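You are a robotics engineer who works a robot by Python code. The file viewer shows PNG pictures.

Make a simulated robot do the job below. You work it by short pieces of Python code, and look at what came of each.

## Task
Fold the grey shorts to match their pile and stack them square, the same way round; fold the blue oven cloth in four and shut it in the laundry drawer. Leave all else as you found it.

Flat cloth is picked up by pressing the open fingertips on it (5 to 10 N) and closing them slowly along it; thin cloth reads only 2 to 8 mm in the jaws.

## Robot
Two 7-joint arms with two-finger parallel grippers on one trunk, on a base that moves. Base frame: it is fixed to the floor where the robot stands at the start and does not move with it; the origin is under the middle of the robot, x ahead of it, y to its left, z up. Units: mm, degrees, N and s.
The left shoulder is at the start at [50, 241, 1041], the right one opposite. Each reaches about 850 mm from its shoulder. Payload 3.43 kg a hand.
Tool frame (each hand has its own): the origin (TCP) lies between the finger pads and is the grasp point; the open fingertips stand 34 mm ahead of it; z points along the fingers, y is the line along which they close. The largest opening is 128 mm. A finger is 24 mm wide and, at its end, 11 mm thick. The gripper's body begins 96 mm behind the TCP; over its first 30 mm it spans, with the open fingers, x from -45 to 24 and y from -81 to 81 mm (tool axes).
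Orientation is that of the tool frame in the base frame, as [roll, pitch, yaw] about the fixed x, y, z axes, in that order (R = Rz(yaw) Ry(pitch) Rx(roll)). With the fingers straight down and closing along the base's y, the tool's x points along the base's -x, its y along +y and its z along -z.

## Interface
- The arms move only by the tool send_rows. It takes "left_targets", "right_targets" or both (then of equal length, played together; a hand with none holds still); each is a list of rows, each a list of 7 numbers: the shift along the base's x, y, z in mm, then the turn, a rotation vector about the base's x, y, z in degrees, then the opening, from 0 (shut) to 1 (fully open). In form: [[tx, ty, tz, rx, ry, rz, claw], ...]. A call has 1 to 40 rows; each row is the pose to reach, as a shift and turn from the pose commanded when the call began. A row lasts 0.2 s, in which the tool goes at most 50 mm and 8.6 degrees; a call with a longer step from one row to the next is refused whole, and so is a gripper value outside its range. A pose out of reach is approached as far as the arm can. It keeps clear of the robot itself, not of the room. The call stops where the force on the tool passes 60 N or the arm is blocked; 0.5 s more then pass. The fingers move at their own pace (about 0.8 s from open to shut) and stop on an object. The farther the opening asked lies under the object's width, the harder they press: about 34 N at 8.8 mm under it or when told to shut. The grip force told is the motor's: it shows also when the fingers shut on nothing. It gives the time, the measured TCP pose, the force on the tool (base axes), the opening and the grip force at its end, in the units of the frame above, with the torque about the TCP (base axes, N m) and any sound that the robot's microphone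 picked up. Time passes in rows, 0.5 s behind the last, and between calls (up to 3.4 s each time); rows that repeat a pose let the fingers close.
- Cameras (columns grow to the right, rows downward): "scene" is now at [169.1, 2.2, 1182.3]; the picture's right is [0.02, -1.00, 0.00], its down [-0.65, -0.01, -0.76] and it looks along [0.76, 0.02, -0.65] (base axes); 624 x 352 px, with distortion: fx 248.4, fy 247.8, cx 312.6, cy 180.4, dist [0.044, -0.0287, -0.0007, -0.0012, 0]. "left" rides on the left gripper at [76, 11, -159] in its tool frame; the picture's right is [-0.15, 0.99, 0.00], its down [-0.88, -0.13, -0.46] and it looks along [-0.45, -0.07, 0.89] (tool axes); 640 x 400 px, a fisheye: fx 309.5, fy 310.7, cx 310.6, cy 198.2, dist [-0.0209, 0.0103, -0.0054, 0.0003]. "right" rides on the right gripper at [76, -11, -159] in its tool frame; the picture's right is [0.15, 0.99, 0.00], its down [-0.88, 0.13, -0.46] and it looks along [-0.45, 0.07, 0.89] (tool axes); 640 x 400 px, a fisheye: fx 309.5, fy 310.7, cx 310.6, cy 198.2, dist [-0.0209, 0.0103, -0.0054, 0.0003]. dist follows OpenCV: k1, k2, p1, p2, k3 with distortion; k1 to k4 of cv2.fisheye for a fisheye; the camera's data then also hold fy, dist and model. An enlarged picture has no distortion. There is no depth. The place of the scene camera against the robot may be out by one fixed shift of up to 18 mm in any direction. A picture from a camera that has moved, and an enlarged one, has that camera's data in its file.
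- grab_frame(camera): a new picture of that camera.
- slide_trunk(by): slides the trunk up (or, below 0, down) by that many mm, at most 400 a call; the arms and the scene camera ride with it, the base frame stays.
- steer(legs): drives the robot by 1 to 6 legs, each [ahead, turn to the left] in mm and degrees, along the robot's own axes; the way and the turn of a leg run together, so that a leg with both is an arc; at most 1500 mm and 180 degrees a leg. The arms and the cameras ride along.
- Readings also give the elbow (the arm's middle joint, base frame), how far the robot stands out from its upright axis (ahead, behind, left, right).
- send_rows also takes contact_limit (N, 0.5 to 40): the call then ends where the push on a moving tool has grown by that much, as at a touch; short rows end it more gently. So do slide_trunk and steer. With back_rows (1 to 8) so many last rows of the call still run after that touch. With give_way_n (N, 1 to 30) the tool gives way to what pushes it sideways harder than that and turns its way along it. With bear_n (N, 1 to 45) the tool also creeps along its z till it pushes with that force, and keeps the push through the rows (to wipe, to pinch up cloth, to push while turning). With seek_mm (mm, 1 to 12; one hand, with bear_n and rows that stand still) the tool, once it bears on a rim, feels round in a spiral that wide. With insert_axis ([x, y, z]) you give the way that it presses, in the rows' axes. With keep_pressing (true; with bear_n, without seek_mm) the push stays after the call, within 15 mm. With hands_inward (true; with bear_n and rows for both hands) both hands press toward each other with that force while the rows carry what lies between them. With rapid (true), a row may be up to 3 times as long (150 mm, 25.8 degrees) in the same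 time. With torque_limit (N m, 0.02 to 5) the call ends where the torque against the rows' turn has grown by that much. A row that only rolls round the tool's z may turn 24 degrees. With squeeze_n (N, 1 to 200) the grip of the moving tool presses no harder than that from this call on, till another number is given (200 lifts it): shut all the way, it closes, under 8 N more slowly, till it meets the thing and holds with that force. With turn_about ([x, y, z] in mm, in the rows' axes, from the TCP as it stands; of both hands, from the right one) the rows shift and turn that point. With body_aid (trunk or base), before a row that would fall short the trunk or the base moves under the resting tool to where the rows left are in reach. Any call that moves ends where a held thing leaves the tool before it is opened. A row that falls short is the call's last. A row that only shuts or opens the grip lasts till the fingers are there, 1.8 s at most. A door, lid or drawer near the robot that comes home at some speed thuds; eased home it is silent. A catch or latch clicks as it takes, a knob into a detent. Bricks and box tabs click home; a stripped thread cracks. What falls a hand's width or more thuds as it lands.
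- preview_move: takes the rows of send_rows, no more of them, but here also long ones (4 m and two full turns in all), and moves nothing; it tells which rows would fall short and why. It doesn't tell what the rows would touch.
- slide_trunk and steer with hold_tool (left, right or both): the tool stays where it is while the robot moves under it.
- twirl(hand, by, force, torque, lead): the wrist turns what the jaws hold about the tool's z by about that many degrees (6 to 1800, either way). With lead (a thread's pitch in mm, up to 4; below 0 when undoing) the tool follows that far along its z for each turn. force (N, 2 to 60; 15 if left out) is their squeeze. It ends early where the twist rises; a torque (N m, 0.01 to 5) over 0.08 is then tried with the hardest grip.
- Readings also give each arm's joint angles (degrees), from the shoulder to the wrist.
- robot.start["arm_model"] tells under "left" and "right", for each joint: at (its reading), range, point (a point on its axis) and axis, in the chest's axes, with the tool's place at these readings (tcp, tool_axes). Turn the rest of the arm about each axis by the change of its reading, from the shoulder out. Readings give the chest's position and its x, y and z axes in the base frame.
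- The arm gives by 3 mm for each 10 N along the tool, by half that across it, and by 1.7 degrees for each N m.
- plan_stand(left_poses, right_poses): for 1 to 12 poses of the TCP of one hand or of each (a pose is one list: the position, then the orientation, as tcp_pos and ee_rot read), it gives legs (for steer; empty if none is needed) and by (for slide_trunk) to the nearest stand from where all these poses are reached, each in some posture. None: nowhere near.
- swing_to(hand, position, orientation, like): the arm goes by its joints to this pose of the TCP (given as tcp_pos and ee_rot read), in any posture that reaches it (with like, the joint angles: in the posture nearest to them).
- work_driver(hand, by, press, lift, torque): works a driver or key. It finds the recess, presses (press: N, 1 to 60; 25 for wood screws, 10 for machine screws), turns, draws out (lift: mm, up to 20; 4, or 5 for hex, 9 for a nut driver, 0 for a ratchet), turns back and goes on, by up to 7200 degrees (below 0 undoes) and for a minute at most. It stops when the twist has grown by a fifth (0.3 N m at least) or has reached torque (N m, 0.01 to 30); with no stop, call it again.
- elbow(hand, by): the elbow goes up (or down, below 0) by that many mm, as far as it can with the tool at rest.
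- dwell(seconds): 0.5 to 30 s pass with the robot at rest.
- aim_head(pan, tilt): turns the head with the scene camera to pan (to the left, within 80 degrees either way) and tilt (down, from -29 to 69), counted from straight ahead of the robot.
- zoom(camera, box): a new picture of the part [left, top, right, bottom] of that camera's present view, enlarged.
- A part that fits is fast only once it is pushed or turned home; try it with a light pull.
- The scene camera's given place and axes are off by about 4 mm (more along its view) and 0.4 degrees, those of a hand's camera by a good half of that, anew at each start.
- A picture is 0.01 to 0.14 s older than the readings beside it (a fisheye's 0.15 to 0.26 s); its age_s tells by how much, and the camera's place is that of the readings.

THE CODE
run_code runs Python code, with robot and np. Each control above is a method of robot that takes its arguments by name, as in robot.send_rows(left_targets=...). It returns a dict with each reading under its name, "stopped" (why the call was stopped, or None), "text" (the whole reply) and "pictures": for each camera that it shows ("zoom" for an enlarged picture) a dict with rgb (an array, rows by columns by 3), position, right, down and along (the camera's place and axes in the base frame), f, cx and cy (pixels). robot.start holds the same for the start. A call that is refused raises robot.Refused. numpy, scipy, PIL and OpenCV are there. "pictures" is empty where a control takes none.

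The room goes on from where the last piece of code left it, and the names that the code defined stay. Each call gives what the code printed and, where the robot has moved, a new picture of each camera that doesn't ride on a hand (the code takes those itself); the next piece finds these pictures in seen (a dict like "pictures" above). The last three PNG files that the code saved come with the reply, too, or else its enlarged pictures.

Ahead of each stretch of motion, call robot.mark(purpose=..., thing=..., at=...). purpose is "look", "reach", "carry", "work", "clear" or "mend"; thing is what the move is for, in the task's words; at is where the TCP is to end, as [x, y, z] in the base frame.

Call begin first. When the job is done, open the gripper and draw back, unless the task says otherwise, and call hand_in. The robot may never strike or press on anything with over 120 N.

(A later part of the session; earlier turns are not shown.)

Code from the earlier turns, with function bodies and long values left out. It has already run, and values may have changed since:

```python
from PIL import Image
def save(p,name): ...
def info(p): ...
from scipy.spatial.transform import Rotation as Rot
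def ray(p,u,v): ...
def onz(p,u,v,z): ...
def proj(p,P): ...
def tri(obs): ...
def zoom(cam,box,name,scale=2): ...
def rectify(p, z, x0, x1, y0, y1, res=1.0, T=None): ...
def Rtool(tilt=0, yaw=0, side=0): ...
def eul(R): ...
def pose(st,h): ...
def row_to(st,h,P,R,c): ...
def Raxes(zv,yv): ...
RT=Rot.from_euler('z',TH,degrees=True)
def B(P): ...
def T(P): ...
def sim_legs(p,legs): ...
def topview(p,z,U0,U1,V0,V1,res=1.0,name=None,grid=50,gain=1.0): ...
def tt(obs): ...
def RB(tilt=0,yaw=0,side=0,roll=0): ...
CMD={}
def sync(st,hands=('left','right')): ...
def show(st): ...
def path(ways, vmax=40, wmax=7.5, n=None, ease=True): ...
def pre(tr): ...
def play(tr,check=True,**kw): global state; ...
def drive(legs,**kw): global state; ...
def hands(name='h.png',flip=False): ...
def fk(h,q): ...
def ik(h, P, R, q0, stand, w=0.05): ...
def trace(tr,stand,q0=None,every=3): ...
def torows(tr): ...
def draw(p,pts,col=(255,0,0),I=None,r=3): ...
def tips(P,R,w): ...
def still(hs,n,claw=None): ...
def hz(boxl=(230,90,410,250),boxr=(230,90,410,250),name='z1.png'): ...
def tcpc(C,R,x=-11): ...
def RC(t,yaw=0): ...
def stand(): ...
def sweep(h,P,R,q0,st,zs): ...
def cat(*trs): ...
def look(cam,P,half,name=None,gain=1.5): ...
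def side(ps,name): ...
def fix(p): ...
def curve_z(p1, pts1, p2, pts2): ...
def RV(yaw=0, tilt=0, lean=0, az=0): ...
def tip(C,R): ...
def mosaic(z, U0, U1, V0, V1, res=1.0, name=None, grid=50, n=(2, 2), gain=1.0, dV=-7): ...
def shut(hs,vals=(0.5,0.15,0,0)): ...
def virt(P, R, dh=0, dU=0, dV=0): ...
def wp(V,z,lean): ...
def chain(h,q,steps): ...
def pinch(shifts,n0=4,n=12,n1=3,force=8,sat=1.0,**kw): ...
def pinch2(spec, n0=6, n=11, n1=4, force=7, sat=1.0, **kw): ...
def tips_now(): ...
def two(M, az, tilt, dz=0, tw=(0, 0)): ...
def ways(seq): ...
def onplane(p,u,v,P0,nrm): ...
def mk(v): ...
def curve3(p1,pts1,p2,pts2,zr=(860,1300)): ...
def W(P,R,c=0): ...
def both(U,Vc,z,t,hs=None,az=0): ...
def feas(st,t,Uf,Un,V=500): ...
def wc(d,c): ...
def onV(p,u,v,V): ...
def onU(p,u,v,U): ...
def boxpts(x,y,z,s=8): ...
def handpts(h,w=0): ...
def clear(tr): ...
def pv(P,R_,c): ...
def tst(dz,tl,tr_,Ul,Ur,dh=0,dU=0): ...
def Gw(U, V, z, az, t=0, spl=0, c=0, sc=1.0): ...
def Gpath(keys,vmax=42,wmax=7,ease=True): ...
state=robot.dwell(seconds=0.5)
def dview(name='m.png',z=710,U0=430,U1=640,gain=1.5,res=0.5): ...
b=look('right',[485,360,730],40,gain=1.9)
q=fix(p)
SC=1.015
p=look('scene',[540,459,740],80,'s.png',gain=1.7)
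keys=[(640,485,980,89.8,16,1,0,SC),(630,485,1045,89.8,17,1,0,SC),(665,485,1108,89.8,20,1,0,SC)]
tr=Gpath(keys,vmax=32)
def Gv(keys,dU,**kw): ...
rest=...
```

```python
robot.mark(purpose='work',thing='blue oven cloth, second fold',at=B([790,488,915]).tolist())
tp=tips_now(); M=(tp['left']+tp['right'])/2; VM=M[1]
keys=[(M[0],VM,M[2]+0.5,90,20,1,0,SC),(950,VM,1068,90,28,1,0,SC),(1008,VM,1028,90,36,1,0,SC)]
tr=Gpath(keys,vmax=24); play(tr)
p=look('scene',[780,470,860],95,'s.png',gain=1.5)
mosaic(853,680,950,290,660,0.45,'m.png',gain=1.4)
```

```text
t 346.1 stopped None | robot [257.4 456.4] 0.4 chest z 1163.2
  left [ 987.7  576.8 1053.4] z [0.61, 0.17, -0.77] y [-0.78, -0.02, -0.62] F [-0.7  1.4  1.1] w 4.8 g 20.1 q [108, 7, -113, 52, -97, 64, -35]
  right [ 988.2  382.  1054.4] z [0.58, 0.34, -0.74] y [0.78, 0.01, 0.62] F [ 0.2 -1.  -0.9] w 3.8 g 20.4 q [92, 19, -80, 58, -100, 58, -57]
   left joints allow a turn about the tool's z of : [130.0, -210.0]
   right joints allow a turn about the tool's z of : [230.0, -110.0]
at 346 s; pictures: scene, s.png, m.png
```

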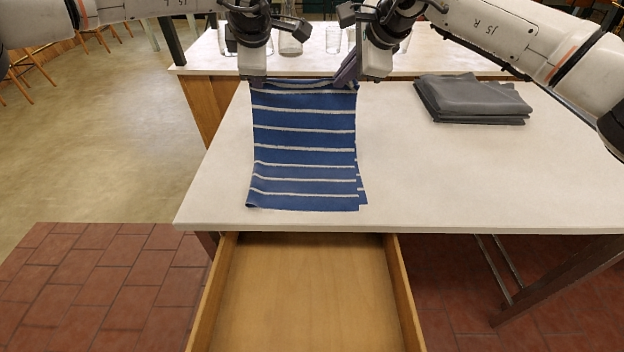

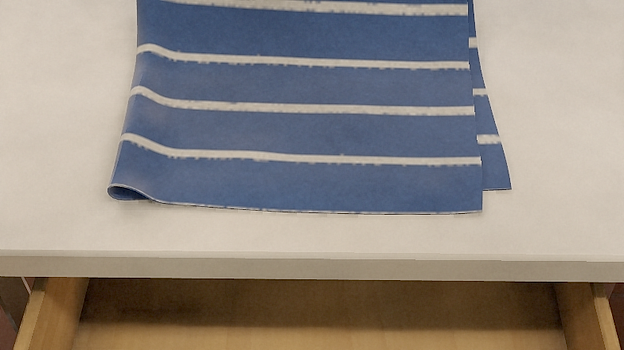

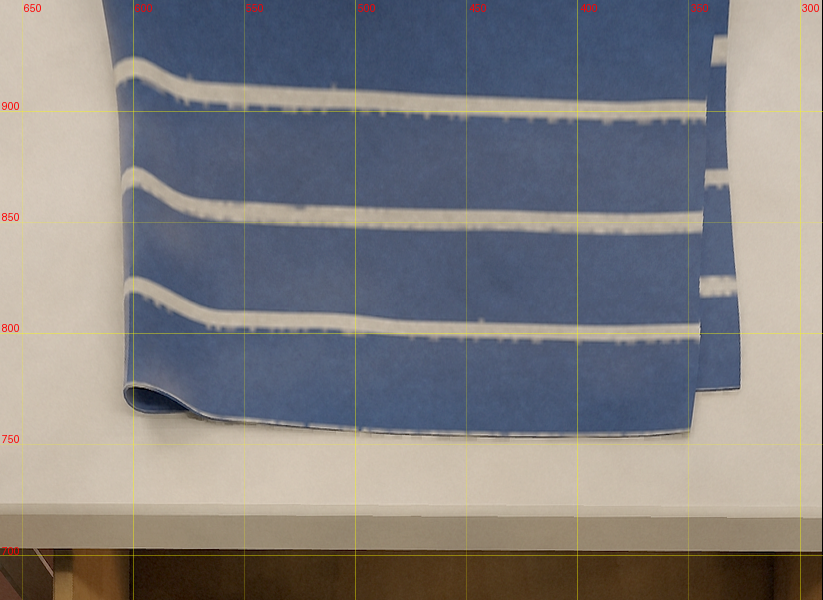

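```python
keys=[(1008,VM,1028,90,36,1,0,SC),(955,VM,1030,90,28,1,0,SC),(880,VM,1000,90.5,18,1,0,SC),(828,VM,945,91,10,1,0,SC),(808,VM,900,91.5,6,1,0,SC)]
tr=Gpath(keys,vmax=24); pre(tr); play(tr)
print(tips_now())
p=look('scene',[850,470,870],85,'s.png',gain=1.5)
a=look('left',[850,560,865],130); b=look('right',[850,400,865],130); side([a,b],'a.png')
mosaic(860,700,1010,290,660,0.45,'m.png',gain=1.4)
```

```text
13 rows: every row is in reach
t 349.1 stopped None | robot [258.4 453.3] 0.3 chest z 1163.1
  left [800.5 577.1 932.3] z [0.14, 0.17, -0.98] y [-0.99, -0.04, -0.15] F [-1.1  0.1  0.4] w 4.8 g 18.9 q [105, 17, -113, 82, -84, 78, -25]
  right [806.1 382.3 933. ] z [0.12, 0.34, -0.93] y [0.99, 0.03, 0.14] F [-0.6 -1.4  0.1] w 3.8 g 21.1 q [83, 31, -82, 85, -90, 73, -40]
   left joints allow a turn about the tool's z of : [140.0, -200.0]
   right joints allow a turn about the tool's z of : [210.0, -130.0]
{'left': array([805.4, 582.8, 899.1]), 'right': array([810.4, 393.8, 901.3])}
at 349 s; pictures: scene, s.png, a.png, m.png
```

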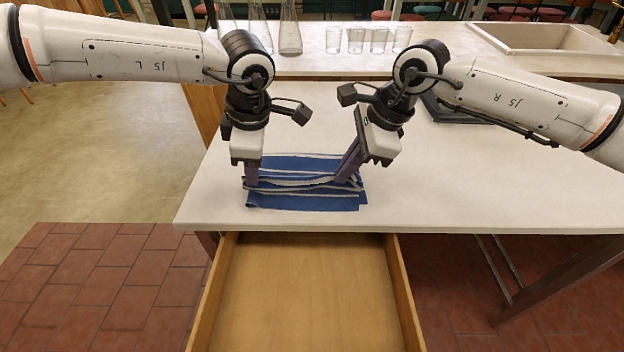

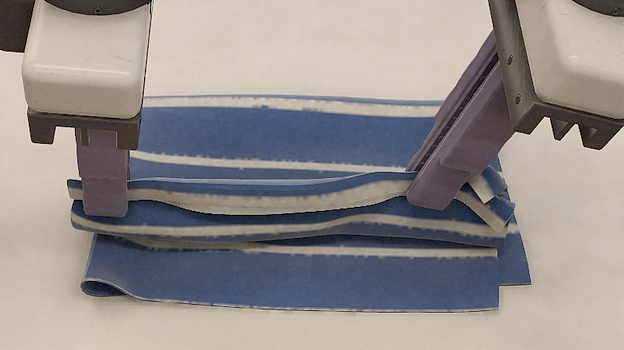

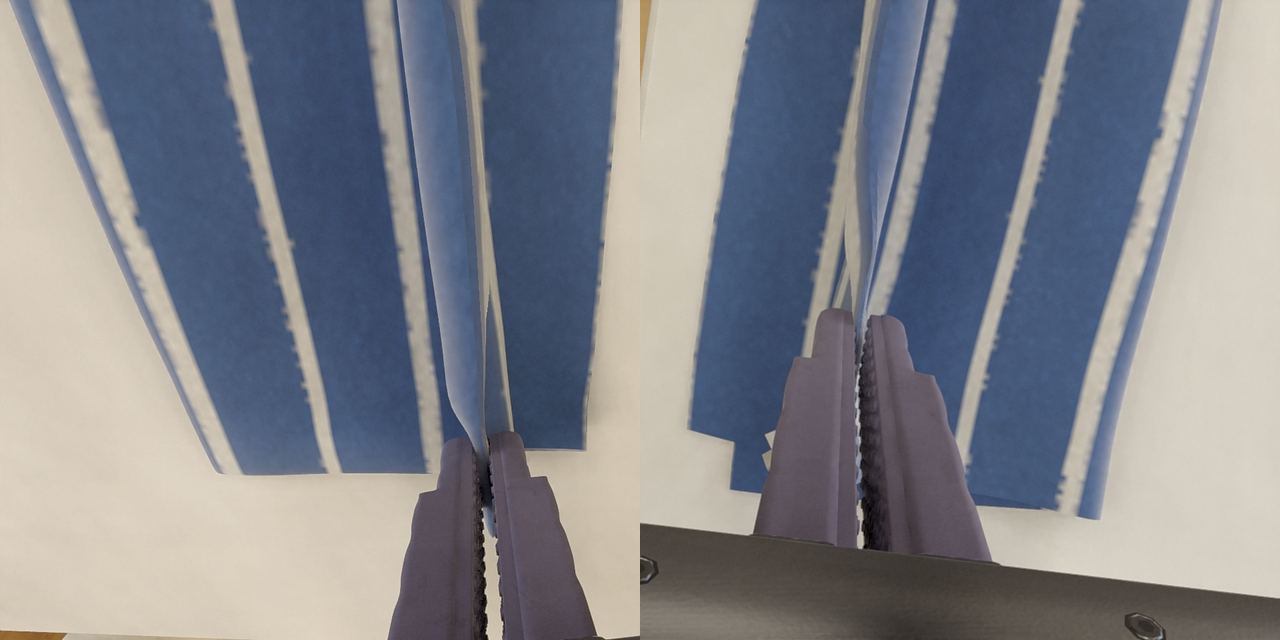

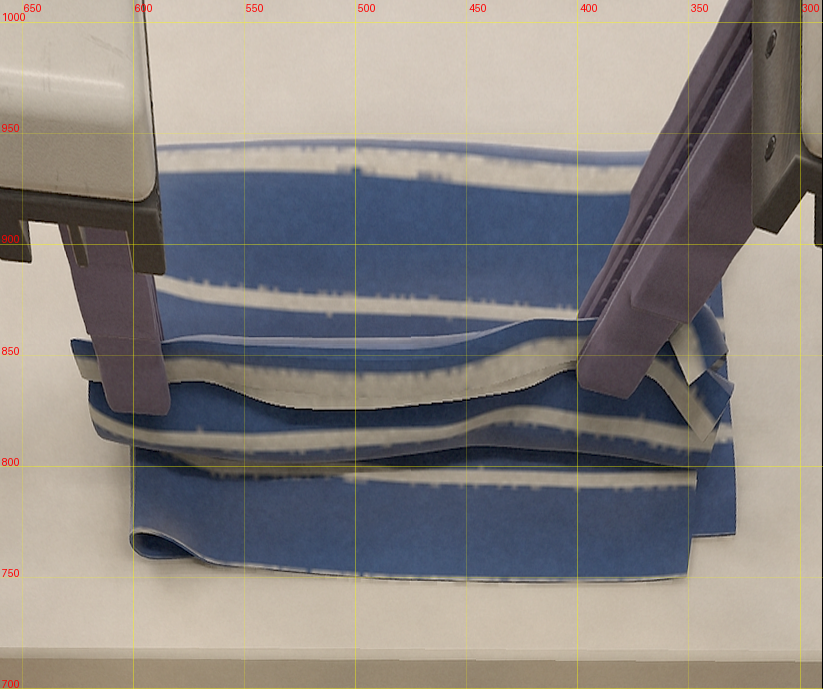

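```python
for nm,cam,pts in (('L',a,[('s3',405,250,862),('s4',285,250,862),('s5',135,250,875),('fold',112,250,865),('end',600,250,854),('s3 edge',432,470,866),('s4 edge',331,470,868),('s5 edge',232,470,875),('end corner',585,448,858)]),('R',b,[('s3',903-640,200,862),('s4',1030-640,200,862),('s5',1152-640,200,875),('fold',1180-640,200,865),('end',718-640,200,854),('s8',840-640,200,854),('s4 edge',963-640,470,862),('s5 edge',1068-640,510,875),('B',690-640,429,854),('A',731-640,490,852)])):
    for k,u,v,z in pts: print(nm,k,T(onz(cam,u,v,z)).round())
a2=look('left',[808,540,895],52); b2=look('right',[810,430,895],52); side([a2,b2],'a.png')
p=look('scene',[810,370,885],40,'s.png',gain=1.6)
```

```text
L s3 [829. 516. 862.]
L s4 [873. 513. 862.]
L s5 [923. 507. 875.]
L fold [940. 508. 865.]
L end [761. 523. 854.]
L s3 edge [832. 606. 866.]
L s4 edge [878. 604. 868.]
L s5 edge [921. 599. 875.]
L end corner [765. 601. 858.]
R s3 [829. 454. 862.]
R s4 [881. 465. 862.]
R s5 [927. 472. 875.]
R fold [946. 478. 865.]
R end [760. 440. 854.]
R s8 [806. 450. 854.]
R s4 edge [876. 351. 862.]
R s5 edge [920. 342. 875.]
R B [761. 351. 854.]
R A [781. 328. 852.]
at 349 s; pictures: a.png, s.png
```

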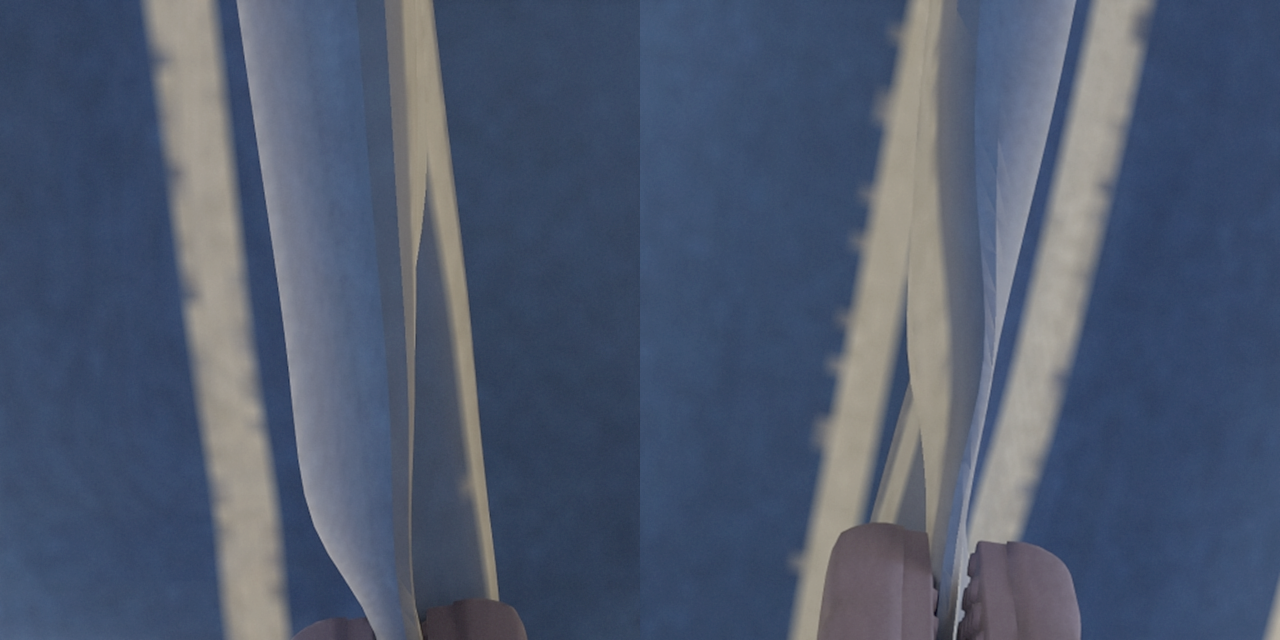

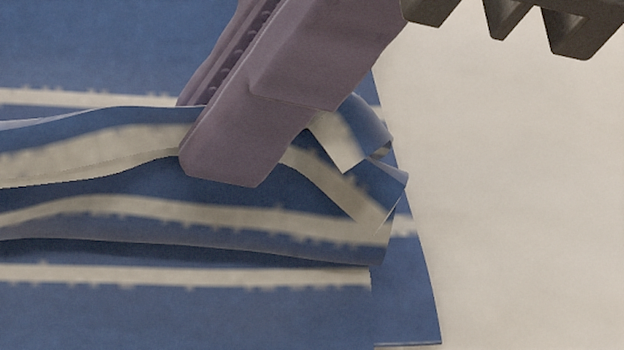

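```python
robot.mark(purpose='mend',thing='blue oven cloth, second fold',at=B([838,488,935]).tolist())
keys=[(808,VM,900,91.5,6,1,0,SC),(835,VM,950,91,10,1,0,SC),(900,VM,1005,90.5,20,1,0,SC),(975,VM,1024,90,28,1,0,SC)]
t1=Gpath(keys,vmax=30)
keys=[(975,VM,1024,90,28,1,0,SC),(950,VM,1000,90,24,1,0,SC),(905,VM,972,90,17,1,0,SC),(862,VM,940,90,10,1,0,SC),(840,VM,903,90,5,1,0,SC)]
t2=Gpath(keys,vmax=24)
tr=cat(t1,t2); pre(tr); play(tr)
print(tips_now())
p=look('scene',[860,470,870],85,'s.png',gain=1.5)
a=look('left',[870,560,865],130); b=look('right',[870,400,865],130); side([a,b],'a.png')
def hv(name='m.png',z=862,U0=730,U1=1000,res=0.45,gain=1.2):
    a=look('left',[(U0+U1)/2,540,z],170); b=look('right',[(U0+U1)/2,410,z],170)
    Ib=topview(a,z,U0,U1,450,650,res,grid=25,gain=gain); Ia=topview(b,z,U0,U1,300,500,res,grid=25,gain=gain)
    Image.fromarray(np.hstack([np.array(Ib),np.array(Ia)])).save(name)
hv()
```

```text
20 rows: every row is in reach
t 353.6 stopped None | robot [258.4 453.3] 0.3 chest z 1163.6
  left [835.4 577.  935.7] z [0.13, 0.16, -0.98] y [-0.99, -0.02, -0.14] F [-0.6  0.1  0.5] w 4.5 g 18.9 q [103, 13, -112, 70, -82, 79, -34]
  right [836.2 381.6 935.9] z [0.11, 0.33, -0.94] y [0.99, 0.01, 0.12] F [-0.1 -0.6 -0.7] w 3.8 g 20.1 q [84, 26, -81, 75, -88, 75, -44]
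   left joints allow a turn about the tool's z of : [130.0, -210.0]
   right joints allow a turn about the tool's z of : [220.0, -120.0]
{'left': array([839.9, 582.5, 902.4]), 'right': array([840. , 392.9, 904. ])}
at 354 s; pictures: scene, s.png, a.png, m.png
```

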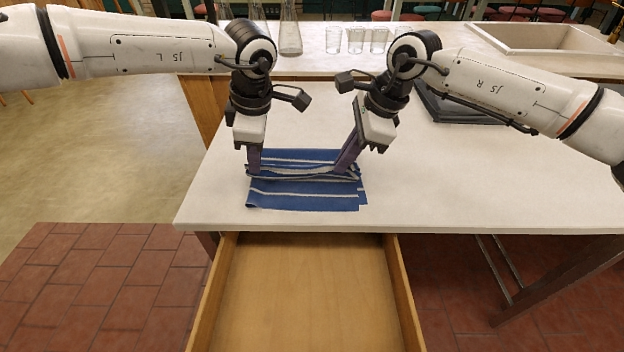

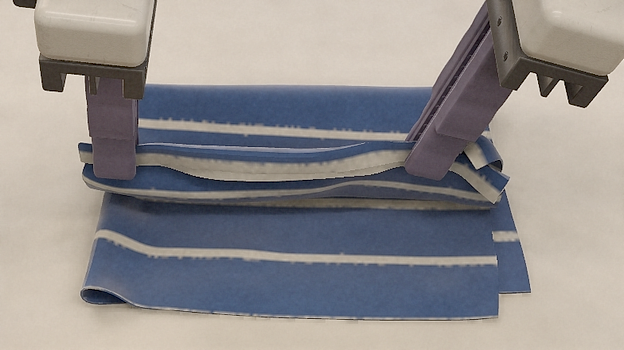

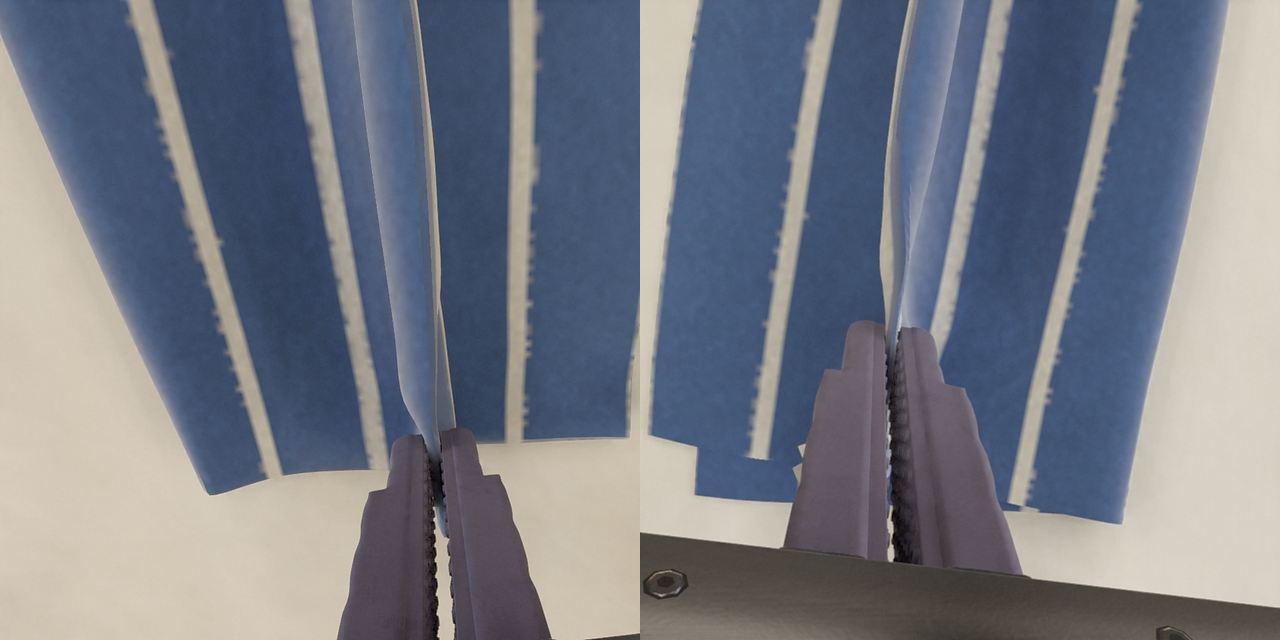

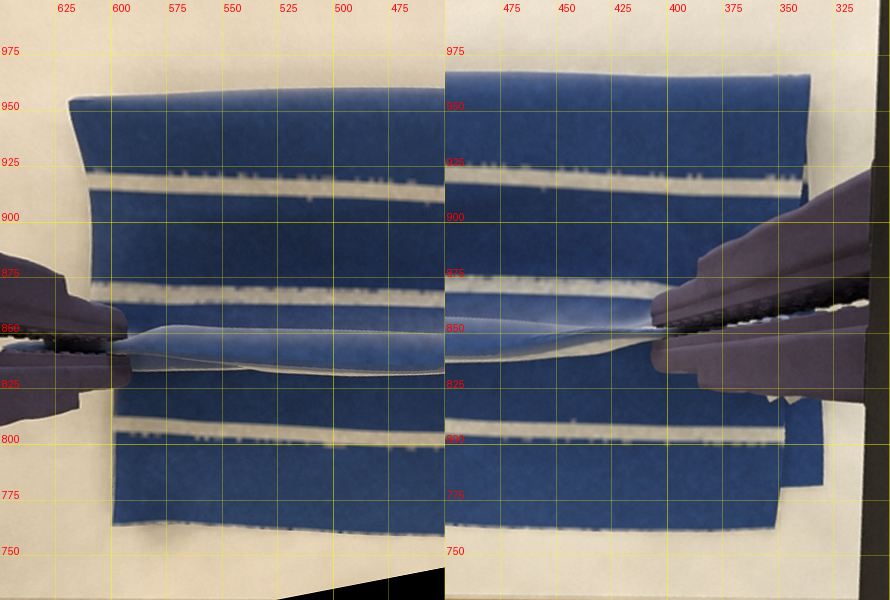

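```python
robot.mark(purpose='work',thing='blue oven cloth, second fold',at=B([810,483,912]).tolist())
keys=[(840,VM,903,90,5,1,0,SC),(807,VM-5,880,92.3,-1,1,0,SC)]
tr=Gpath(keys,vmax=12); play(tr)
print(tips_now())
p=look('scene',[840,470,870],85,'s.png',gain=1.5)
hv()
```

```text
t 356.0 stopped None | robot [258.4 453.3] 0.3 chest z 1163.6
  left [802.2 572.2 912.7] z [0.02, 0.17, -0.99] y [-1.0, -0.06, -0.03] F [-0.6  0.8 -1. ] w 4.5 g 19.6 q [101, 13, -112, 71, -79, 82, -32]
  right [810.3 377.2 913. ] z [0.0, 0.33, -0.94] y [1.0, 0.05, 0.02] F [ 0.  -1.2 -0.3] w 3.8 g 20.7 q [81, 27, -82, 75, -84, 77, -46]
   left joints allow a turn about the tool's z of : [140.0, -210.0]
   right joints allow a turn about the tool's z of : [220.0, -120.0]
{'left': array([802.9, 577.9, 879.2]), 'right': array([810.4, 388.6, 881. ])}
at 356 s; pictures: scene, s.png, m.png
```

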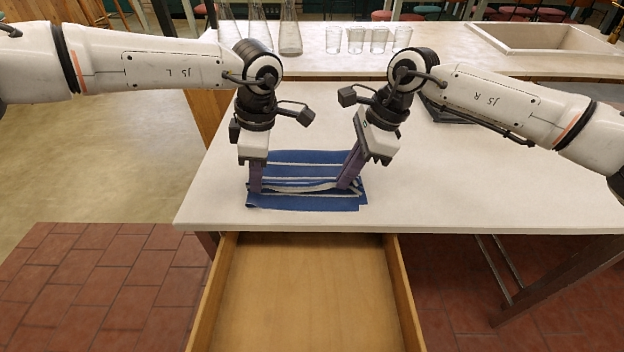

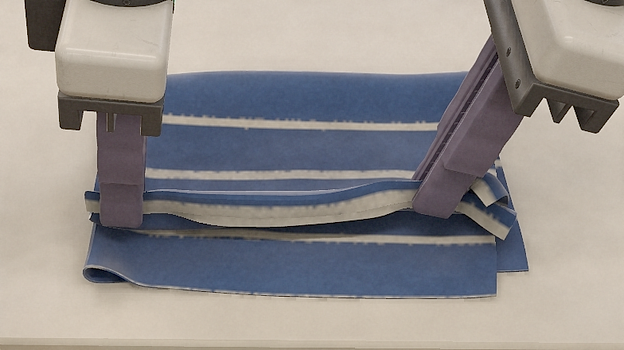

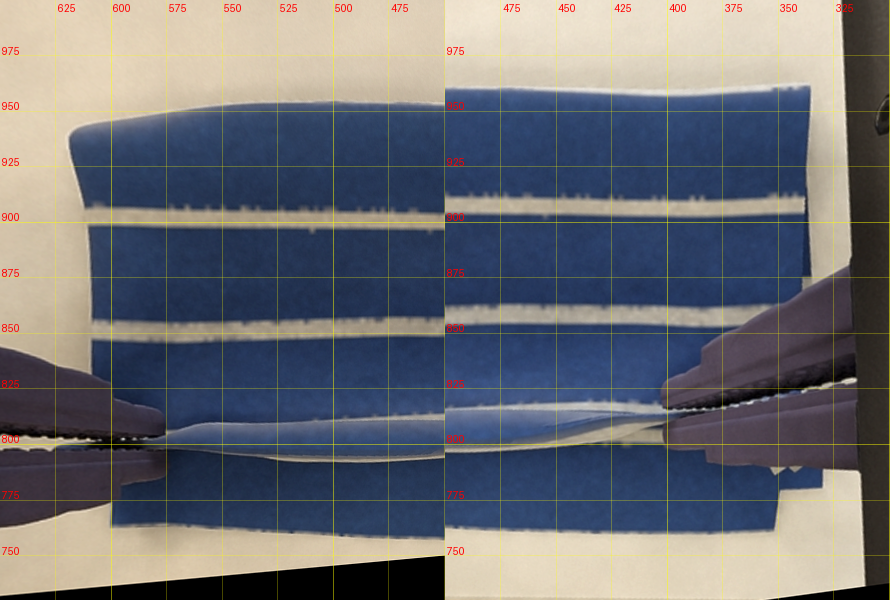

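```python
robot.mark(purpose='clear',thing='blue oven cloth',at=B([795,483,950]).tolist())
t0=still(['left','right'],1,0.42)
t1=Gpath([(807,VM-5,880,92.3,-1,1,0.42,SC),(800,VM-5,900,91.5,-1,1,0.42,SC),(790,VM-5,925,90.5,0,1,0.42,SC)],vmax=20)
play(cat(t0,t1),squeeze_n=200)
p=look('scene',[840,470,870],85,'s.png',gain=1.5)
hv()
```

```text
t 358.7 stopped None | robot [258.4 453.3] 0.3 chest z 1163.6
  left [787.6 572.6 957.8] z [0.04, 0.17, -0.99] y [-1.0, -0.03, -0.04] F [-0.4  0.8  0. ] w 54.0 g 0.1 q [106, 16, -110, 77, -78, 85, -30]
  right [789.6 376.9 957.9] z [0.03, 0.33, -0.94] y [1.0, 0.02, 0.04] F [ 0.3 -0.6 -1.3] w 54.0 g 0.0 q [85, 31, -80, 83, -83, 80, -39]
   left joints allow a turn about the tool's z of : [140.0, -210.0]
   right joints allow a turn about the tool's z of : [210.0, -130.0]
at 359 s; pictures: scene, s.png, m.png
```

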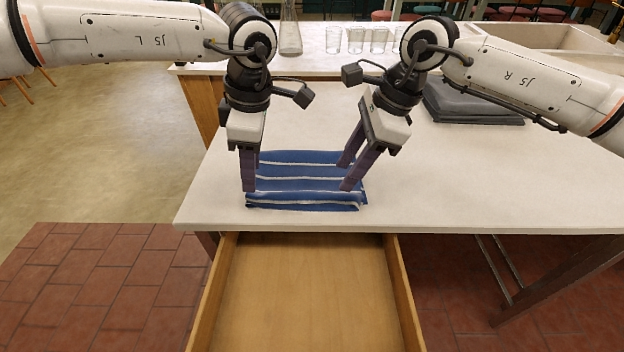

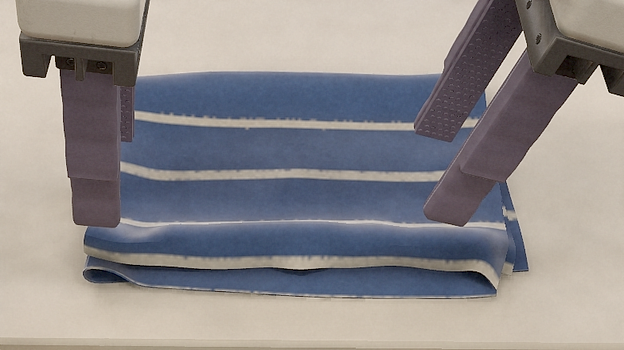

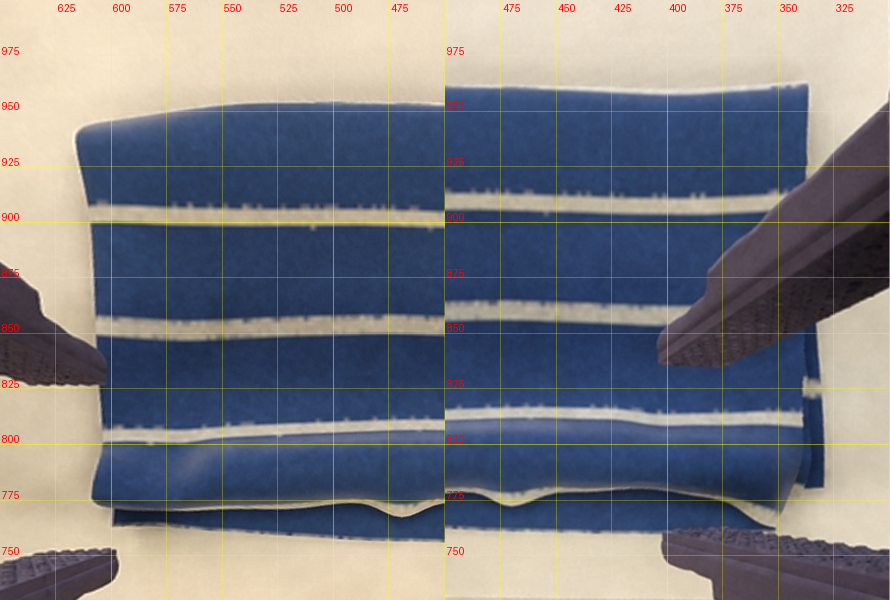

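```python
robot.mark(purpose='reach',thing='folded oven cloth',at=B([788,473,893]).tolist())
CW=62/128
RLq=RV(-90,2.3,-1.5,-1.5); RRq=RV(90,2.3,1.5,-1.5)
tr=path({'left':[W([790,576,895],RLq,CW),W([792,576,872],RLq,CW)],'right':[W([783,373,897],RV(90,2,7,-1),CW),W([783,371,872],RRq,CW)]},vmax=18,wmax=6)
print(clear(tr)); play(tr); print(tips_now())
a=look('left',[790,570,856],85); b=look('right',[785,378,856],85); side([a,b],'a.png')
```

```text
[23 28 32 27 19 15]
t 360.5 stopped None | robot [258.3 453.3] 0.3 chest z 1163.1
  left [790.3 576.7 906.1] z [0.04, -0.03, -1.0] y [-1.0, 0.03, -0.04] F [ 0.3  1.3 -0.1] w 63.0 g 0.1 q [100, 24, -109, 81, -79, 73, -37]
  right [780.8 370.  906. ] z [0.04, 0.02, -1.0] y [1.0, -0.03, 0.04] F [-0.2 -0.2 -1.3] w 61.0 g 0.1 q [87, 22, -89, 82, -93, 86, -28]
   left joints allow a turn about the tool's z of : [130.0, -220.0]
   right joints allow a turn about the tool's z of : [200.0, -140.0]
{'left': array([791.8, 575.7, 872.1]), 'right': array([782.2, 370.8, 872. ])}
at 361 s; pictures: scene, a.png
```

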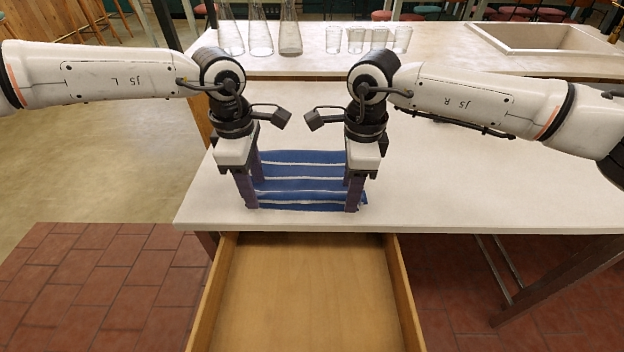

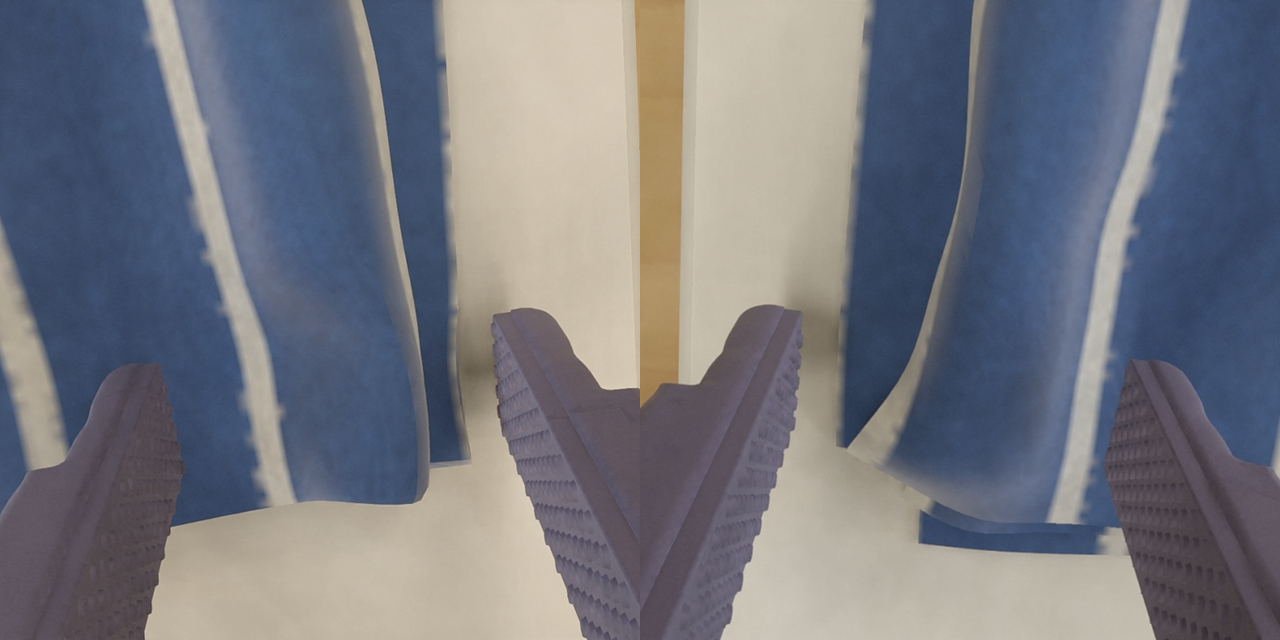

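```python
tr=path({'left':[W([794,576,857],RLq,CW)],'right':[W([786.5,371,857],RRq,CW)]},vmax=10,ease=False); play(tr)
pinch2({'left':([25,-0.6,0],RV(-90,4.5,-1.5,-1.5)),'right':([25,-0.6,0],RV(90,4.5,1.5,-1.5))},n0=4,n=12,n1=3,force=8,sat=0.8)
print(tips_now())
a=look('left',[810,570,865],100); b=look('right',[805,378,865],100); side([a,b],'a.png')
p=look('scene',[810,470,865],75,'s.png',gain=1.5)
```

```text
t 361.3 stopped None | robot [258.4 453.3] 0.3 chest z 1163.2
  left [791.9 576.5 891.6] z [0.04, -0.03, -1.0] y [-1.0, 0.03, -0.04] F [-0.4  0.4  0.6] w 63.0 g 0.0 q [98, 23, -110, 81, -80, 72, -37]
  right [784.3 370.  890.5] z [0.04, 0.02, -1.0] y [1.0, -0.03, 0.04] F [-0.6  0.2 -1.3] w 61.0 g 0.0 q [85, 22, -90, 80, -94, 85, -29]
   left joints allow a turn about the tool's z of : [130.0, -220.0]
   right joints allow a turn about the tool's z of : [200.0, -140.0]
t 370.3 stopped None | robot [258.3 453.3] 0.3 chest z 1163.2
  left [815.4 574.9 886.8] z [0.08, -0.03, -1.0] y [-1.0, 0.03, -0.08] F [-3.4 -1.8  7.4] w 7.5 g 7.9 q [97, 21, -109, 75, -81, 70, -40]
  right [807.6 371.5 888.2] z [0.09, 0.03, -1.0] y [1.0, -0.03, 0.09] F [-3.8  1.4  7.6] w 11.8 g 33.4 q [85, 20, -90, 76, -96, 82, -31]
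   left_mean force : [-3.65, -0.92, 7.52]
   right_mean force : [-3.22, 2.11, 7.97]
   left joints allow a turn about the tool's z of : [130.0, -220.0]
   right joints allow a turn about the tool's z of : [200.0, -140.0]
{'left': array([818. , 573.8, 852.9]), 'right': array([810.5, 372.4, 854.3])}
at 370 s; pictures: scene, a.png, s.png
```

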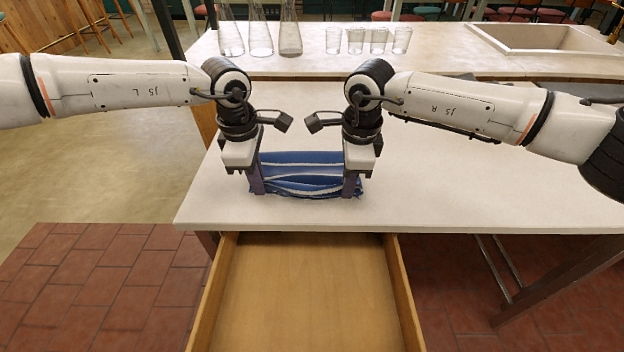

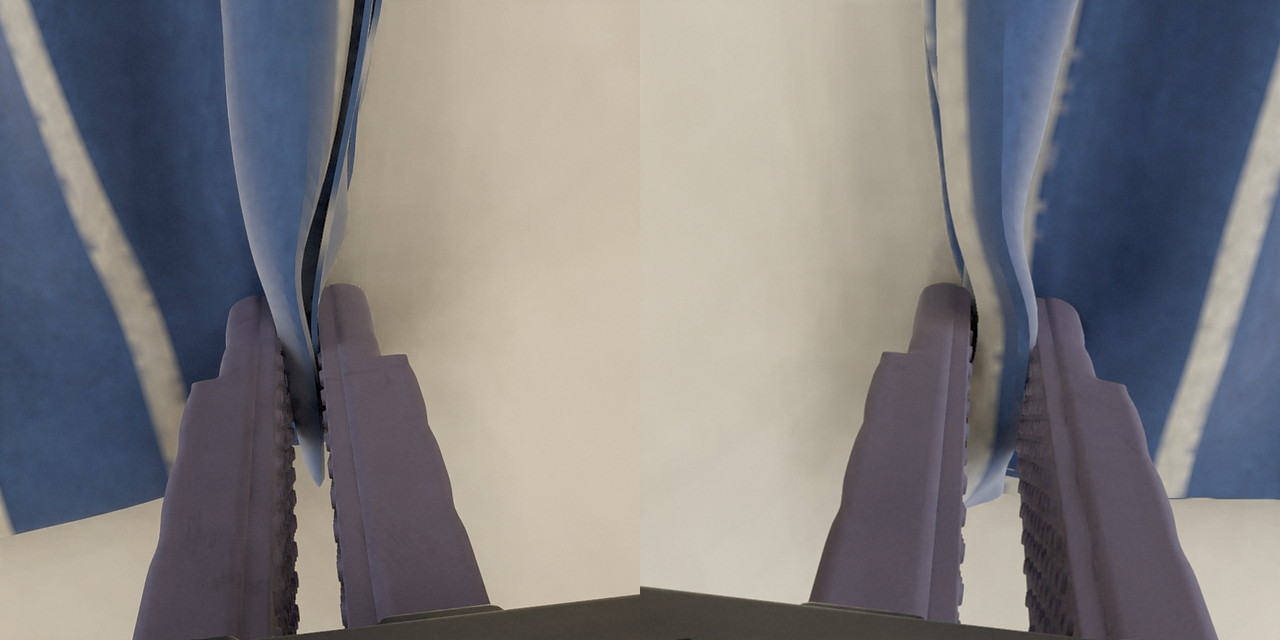

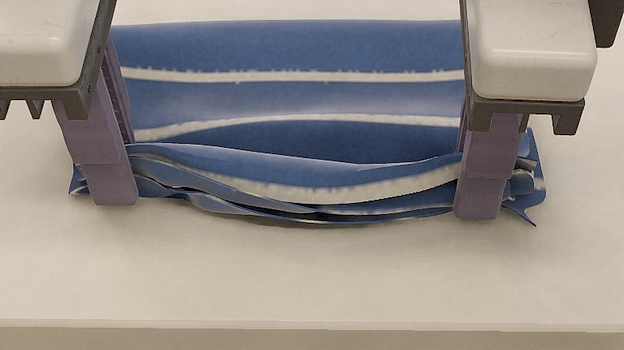

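```python
p1=look('scene',[815,560,865],30,gain=1.6); p2=look('scene',[810,375,865],30,gain=1.6); side([p1,p2],'s.png')
a=look('left',[815,545,868],45); b=look('right',[808,400,868],45); side([a,b],'a.png')
hv()
```

```text
at 370 s; pictures: s.png, a.png, m.png
```

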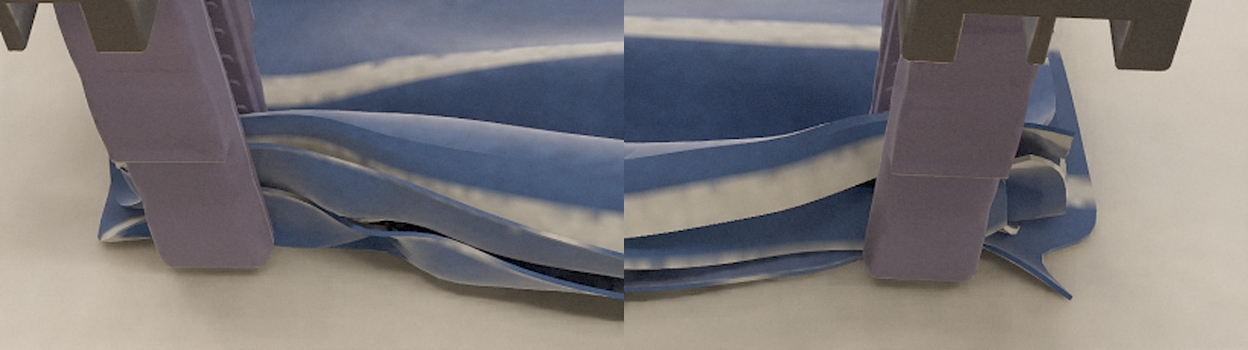

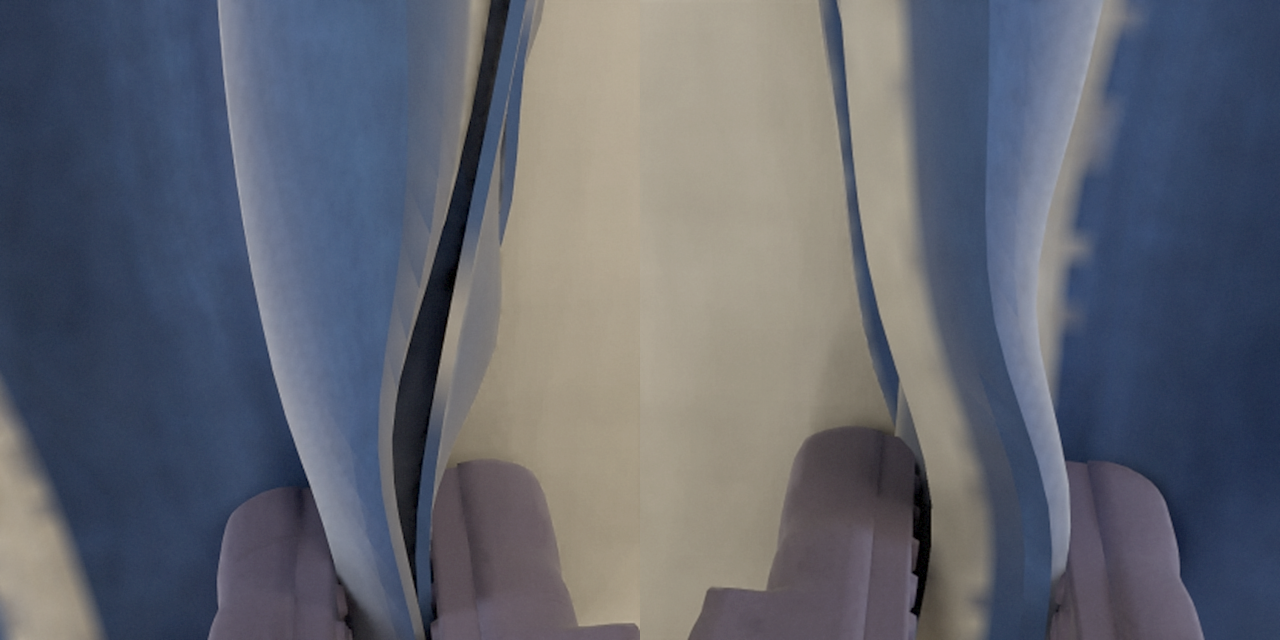

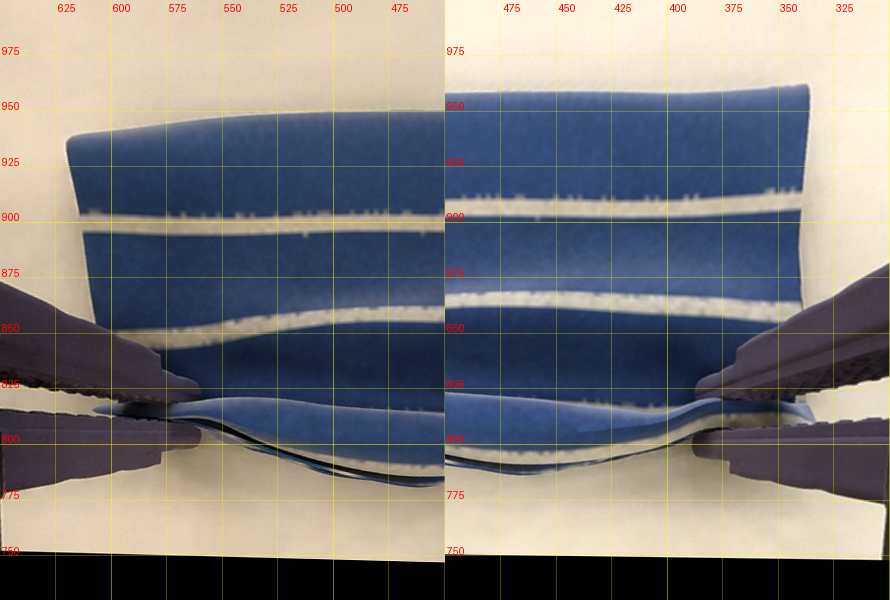

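```python
robot.mark(purpose='carry',thing='folded oven cloth',at=B([580,468,765]).tolist())
tp=tips_now(); M0=(tp['left']+tp['right'])/2
G1={h:(tp[h]-M0,pose(state,h)[1]) for h in tp}
def Hw(U,V,z,az=0,t=0,c=0):
    Q=Rot.from_euler('z',az,degrees=True)*Rot.from_euler('y',-t,degrees=True); out={}
    for h,(d,R_) in G1.items():
        R2=RT*Q*RT.inv()*R_
        out[h]=(tip(np.array([U,V,z],float)+Q.apply(d),R2),R2,c)
    return out
print(M0,G1['left'][0])
tr=cat(still(['left','right'],3,0.0),path(ways([Hw(M0[0]-3,M0[1],875),Hw(M0[0]-12,M0[1],905,0,8)]),vmax=16))
play(tr,squeeze_n=32)
p=look('scene',[810,470,885],75,'s.png',gain=1.7)
p1=look('scene',[800,560,890],34,gain=1.8); p2=look('scene',[800,375,890],34,gain=1.8); side([p1,p2],'a.png')
```

```text
[814.3 473.1 853.6] [  3.8 100.7  -0.7]
t 372.5 stopped None | robot [258.4 453.3] 0.3 chest z 1163.1
  left [798.9 576.1 933.1] z [0.21, -0.03, -0.98] y [-0.98, 0.03, -0.21] F [-2.2  0.2 -0.4] w 7.0 g 6.0 q [104, 27, -109, 91, -87, 69, -29]
  right [792.4 369.6 932.2] z [0.21, 0.03, -0.98] y [0.98, -0.03, 0.21] F [-1.  -1.  -1.5] w 11.0 g 29.2 q [89, 25, -89, 90, -100, 83, -22]
   left joints allow a turn about the tool's z of : [140.0, -200.0]
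   right joints allow a turn about the tool's z of : [200.0, -150.0]
at 373 s; pictures: scene, s.png, a.png
```

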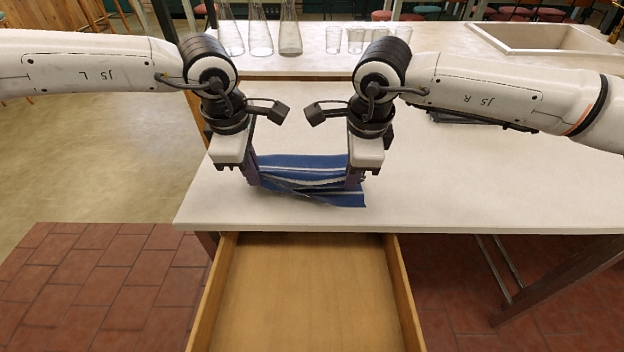

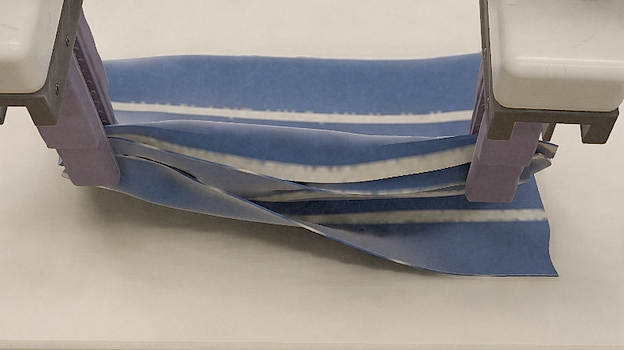

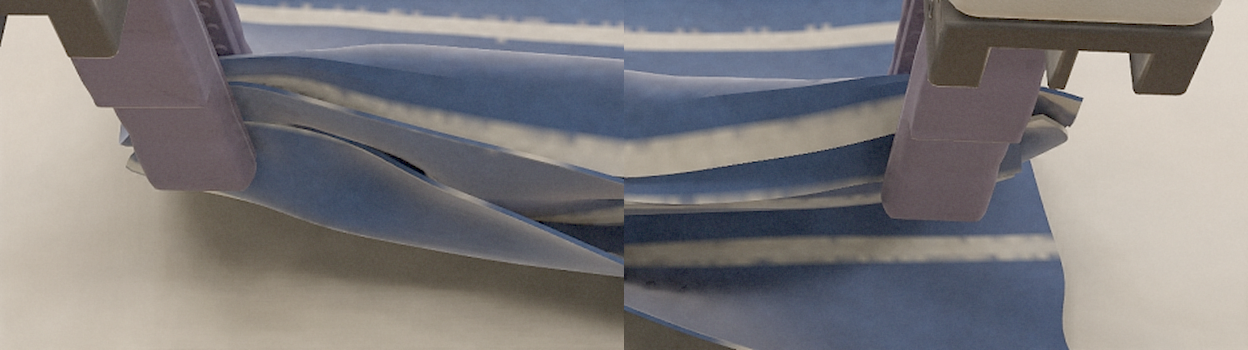

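```python
robot.mark(purpose='mend',thing='folded oven cloth, lowest layer',at=B([775,372,890]).tolist())
g=Hw(M0[0]-8,M0[1],859)
PL=T(CMD['left'][0]); CW2=72/128
RRq=RV(90,3.4,1.0,-1.5)
gR=(g['right'][0]+[0,0,9],g['right'][1],0)
t1=path({'left':[g['left']],'right':[gR]},vmax=16)
play(t1,squeeze_n=25)
t2=path({'right':[W([778,372,872],RRq,CW2)]},n=4,ease=False); play(t2,squeeze_n=200)
print(tips_now())
b=look('right',[785,378,856],85,'a.png')
p=look('scene',[800,470,865],75,'s.png',gain=1.6)
hv()
```

```text
t 373.9 stopped None | robot [258.3 453.3] 0.3 chest z 1163.3
  left [808.1 575.  888.7] z [0.08, -0.03, -1.0] y [-1.0, 0.03, -0.08] F [-2.5 -0.2  3.3] w 6.0 g 21.3 q [97, 23, -109, 78, -82, 71, -38]
  right [800.2 369.8 896.7] z [0.08, 0.03, -1.0] y [1.0, -0.03, 0.08] F [-1.   0.3  0.7] w 12.0 g 21.5 q [86, 21, -90, 79, -96, 84, -30]
   left joints allow a turn about the tool's z of : [130.0, -210.0]
   right joints allow a turn about the tool's z of : [200.0, -140.0]
t 375.2 stopped None | robot [258.4 453.3] 0.3 chest z 1163.1
  left [808.1 575.1 888.8] z [0.08, -0.03, -1.0] y [-1.0, 0.03, -0.08] F [-2.3 -0.1  2.5] w 6.0 g 20.5 q [97, 23, -109, 78, -82, 71, -38]
  right [776.6 369.3 899.8] z [0.05, 0.01, -1.0] y [1.0, -0.03, 0.05] F [-0.4 -0.8 -1.3] w 72.0 g 0.1 q [86, 23, -90, 83, -95, 86, -26]
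   right joints allow a turn about the tool's z of : [200.0, -140.0]
{'left': array([810.9, 573.9, 854.9]), 'right': array([778.4, 369.8, 865.9])}
at 375 s; pictures: scene, a.png, s.png, m.png
```

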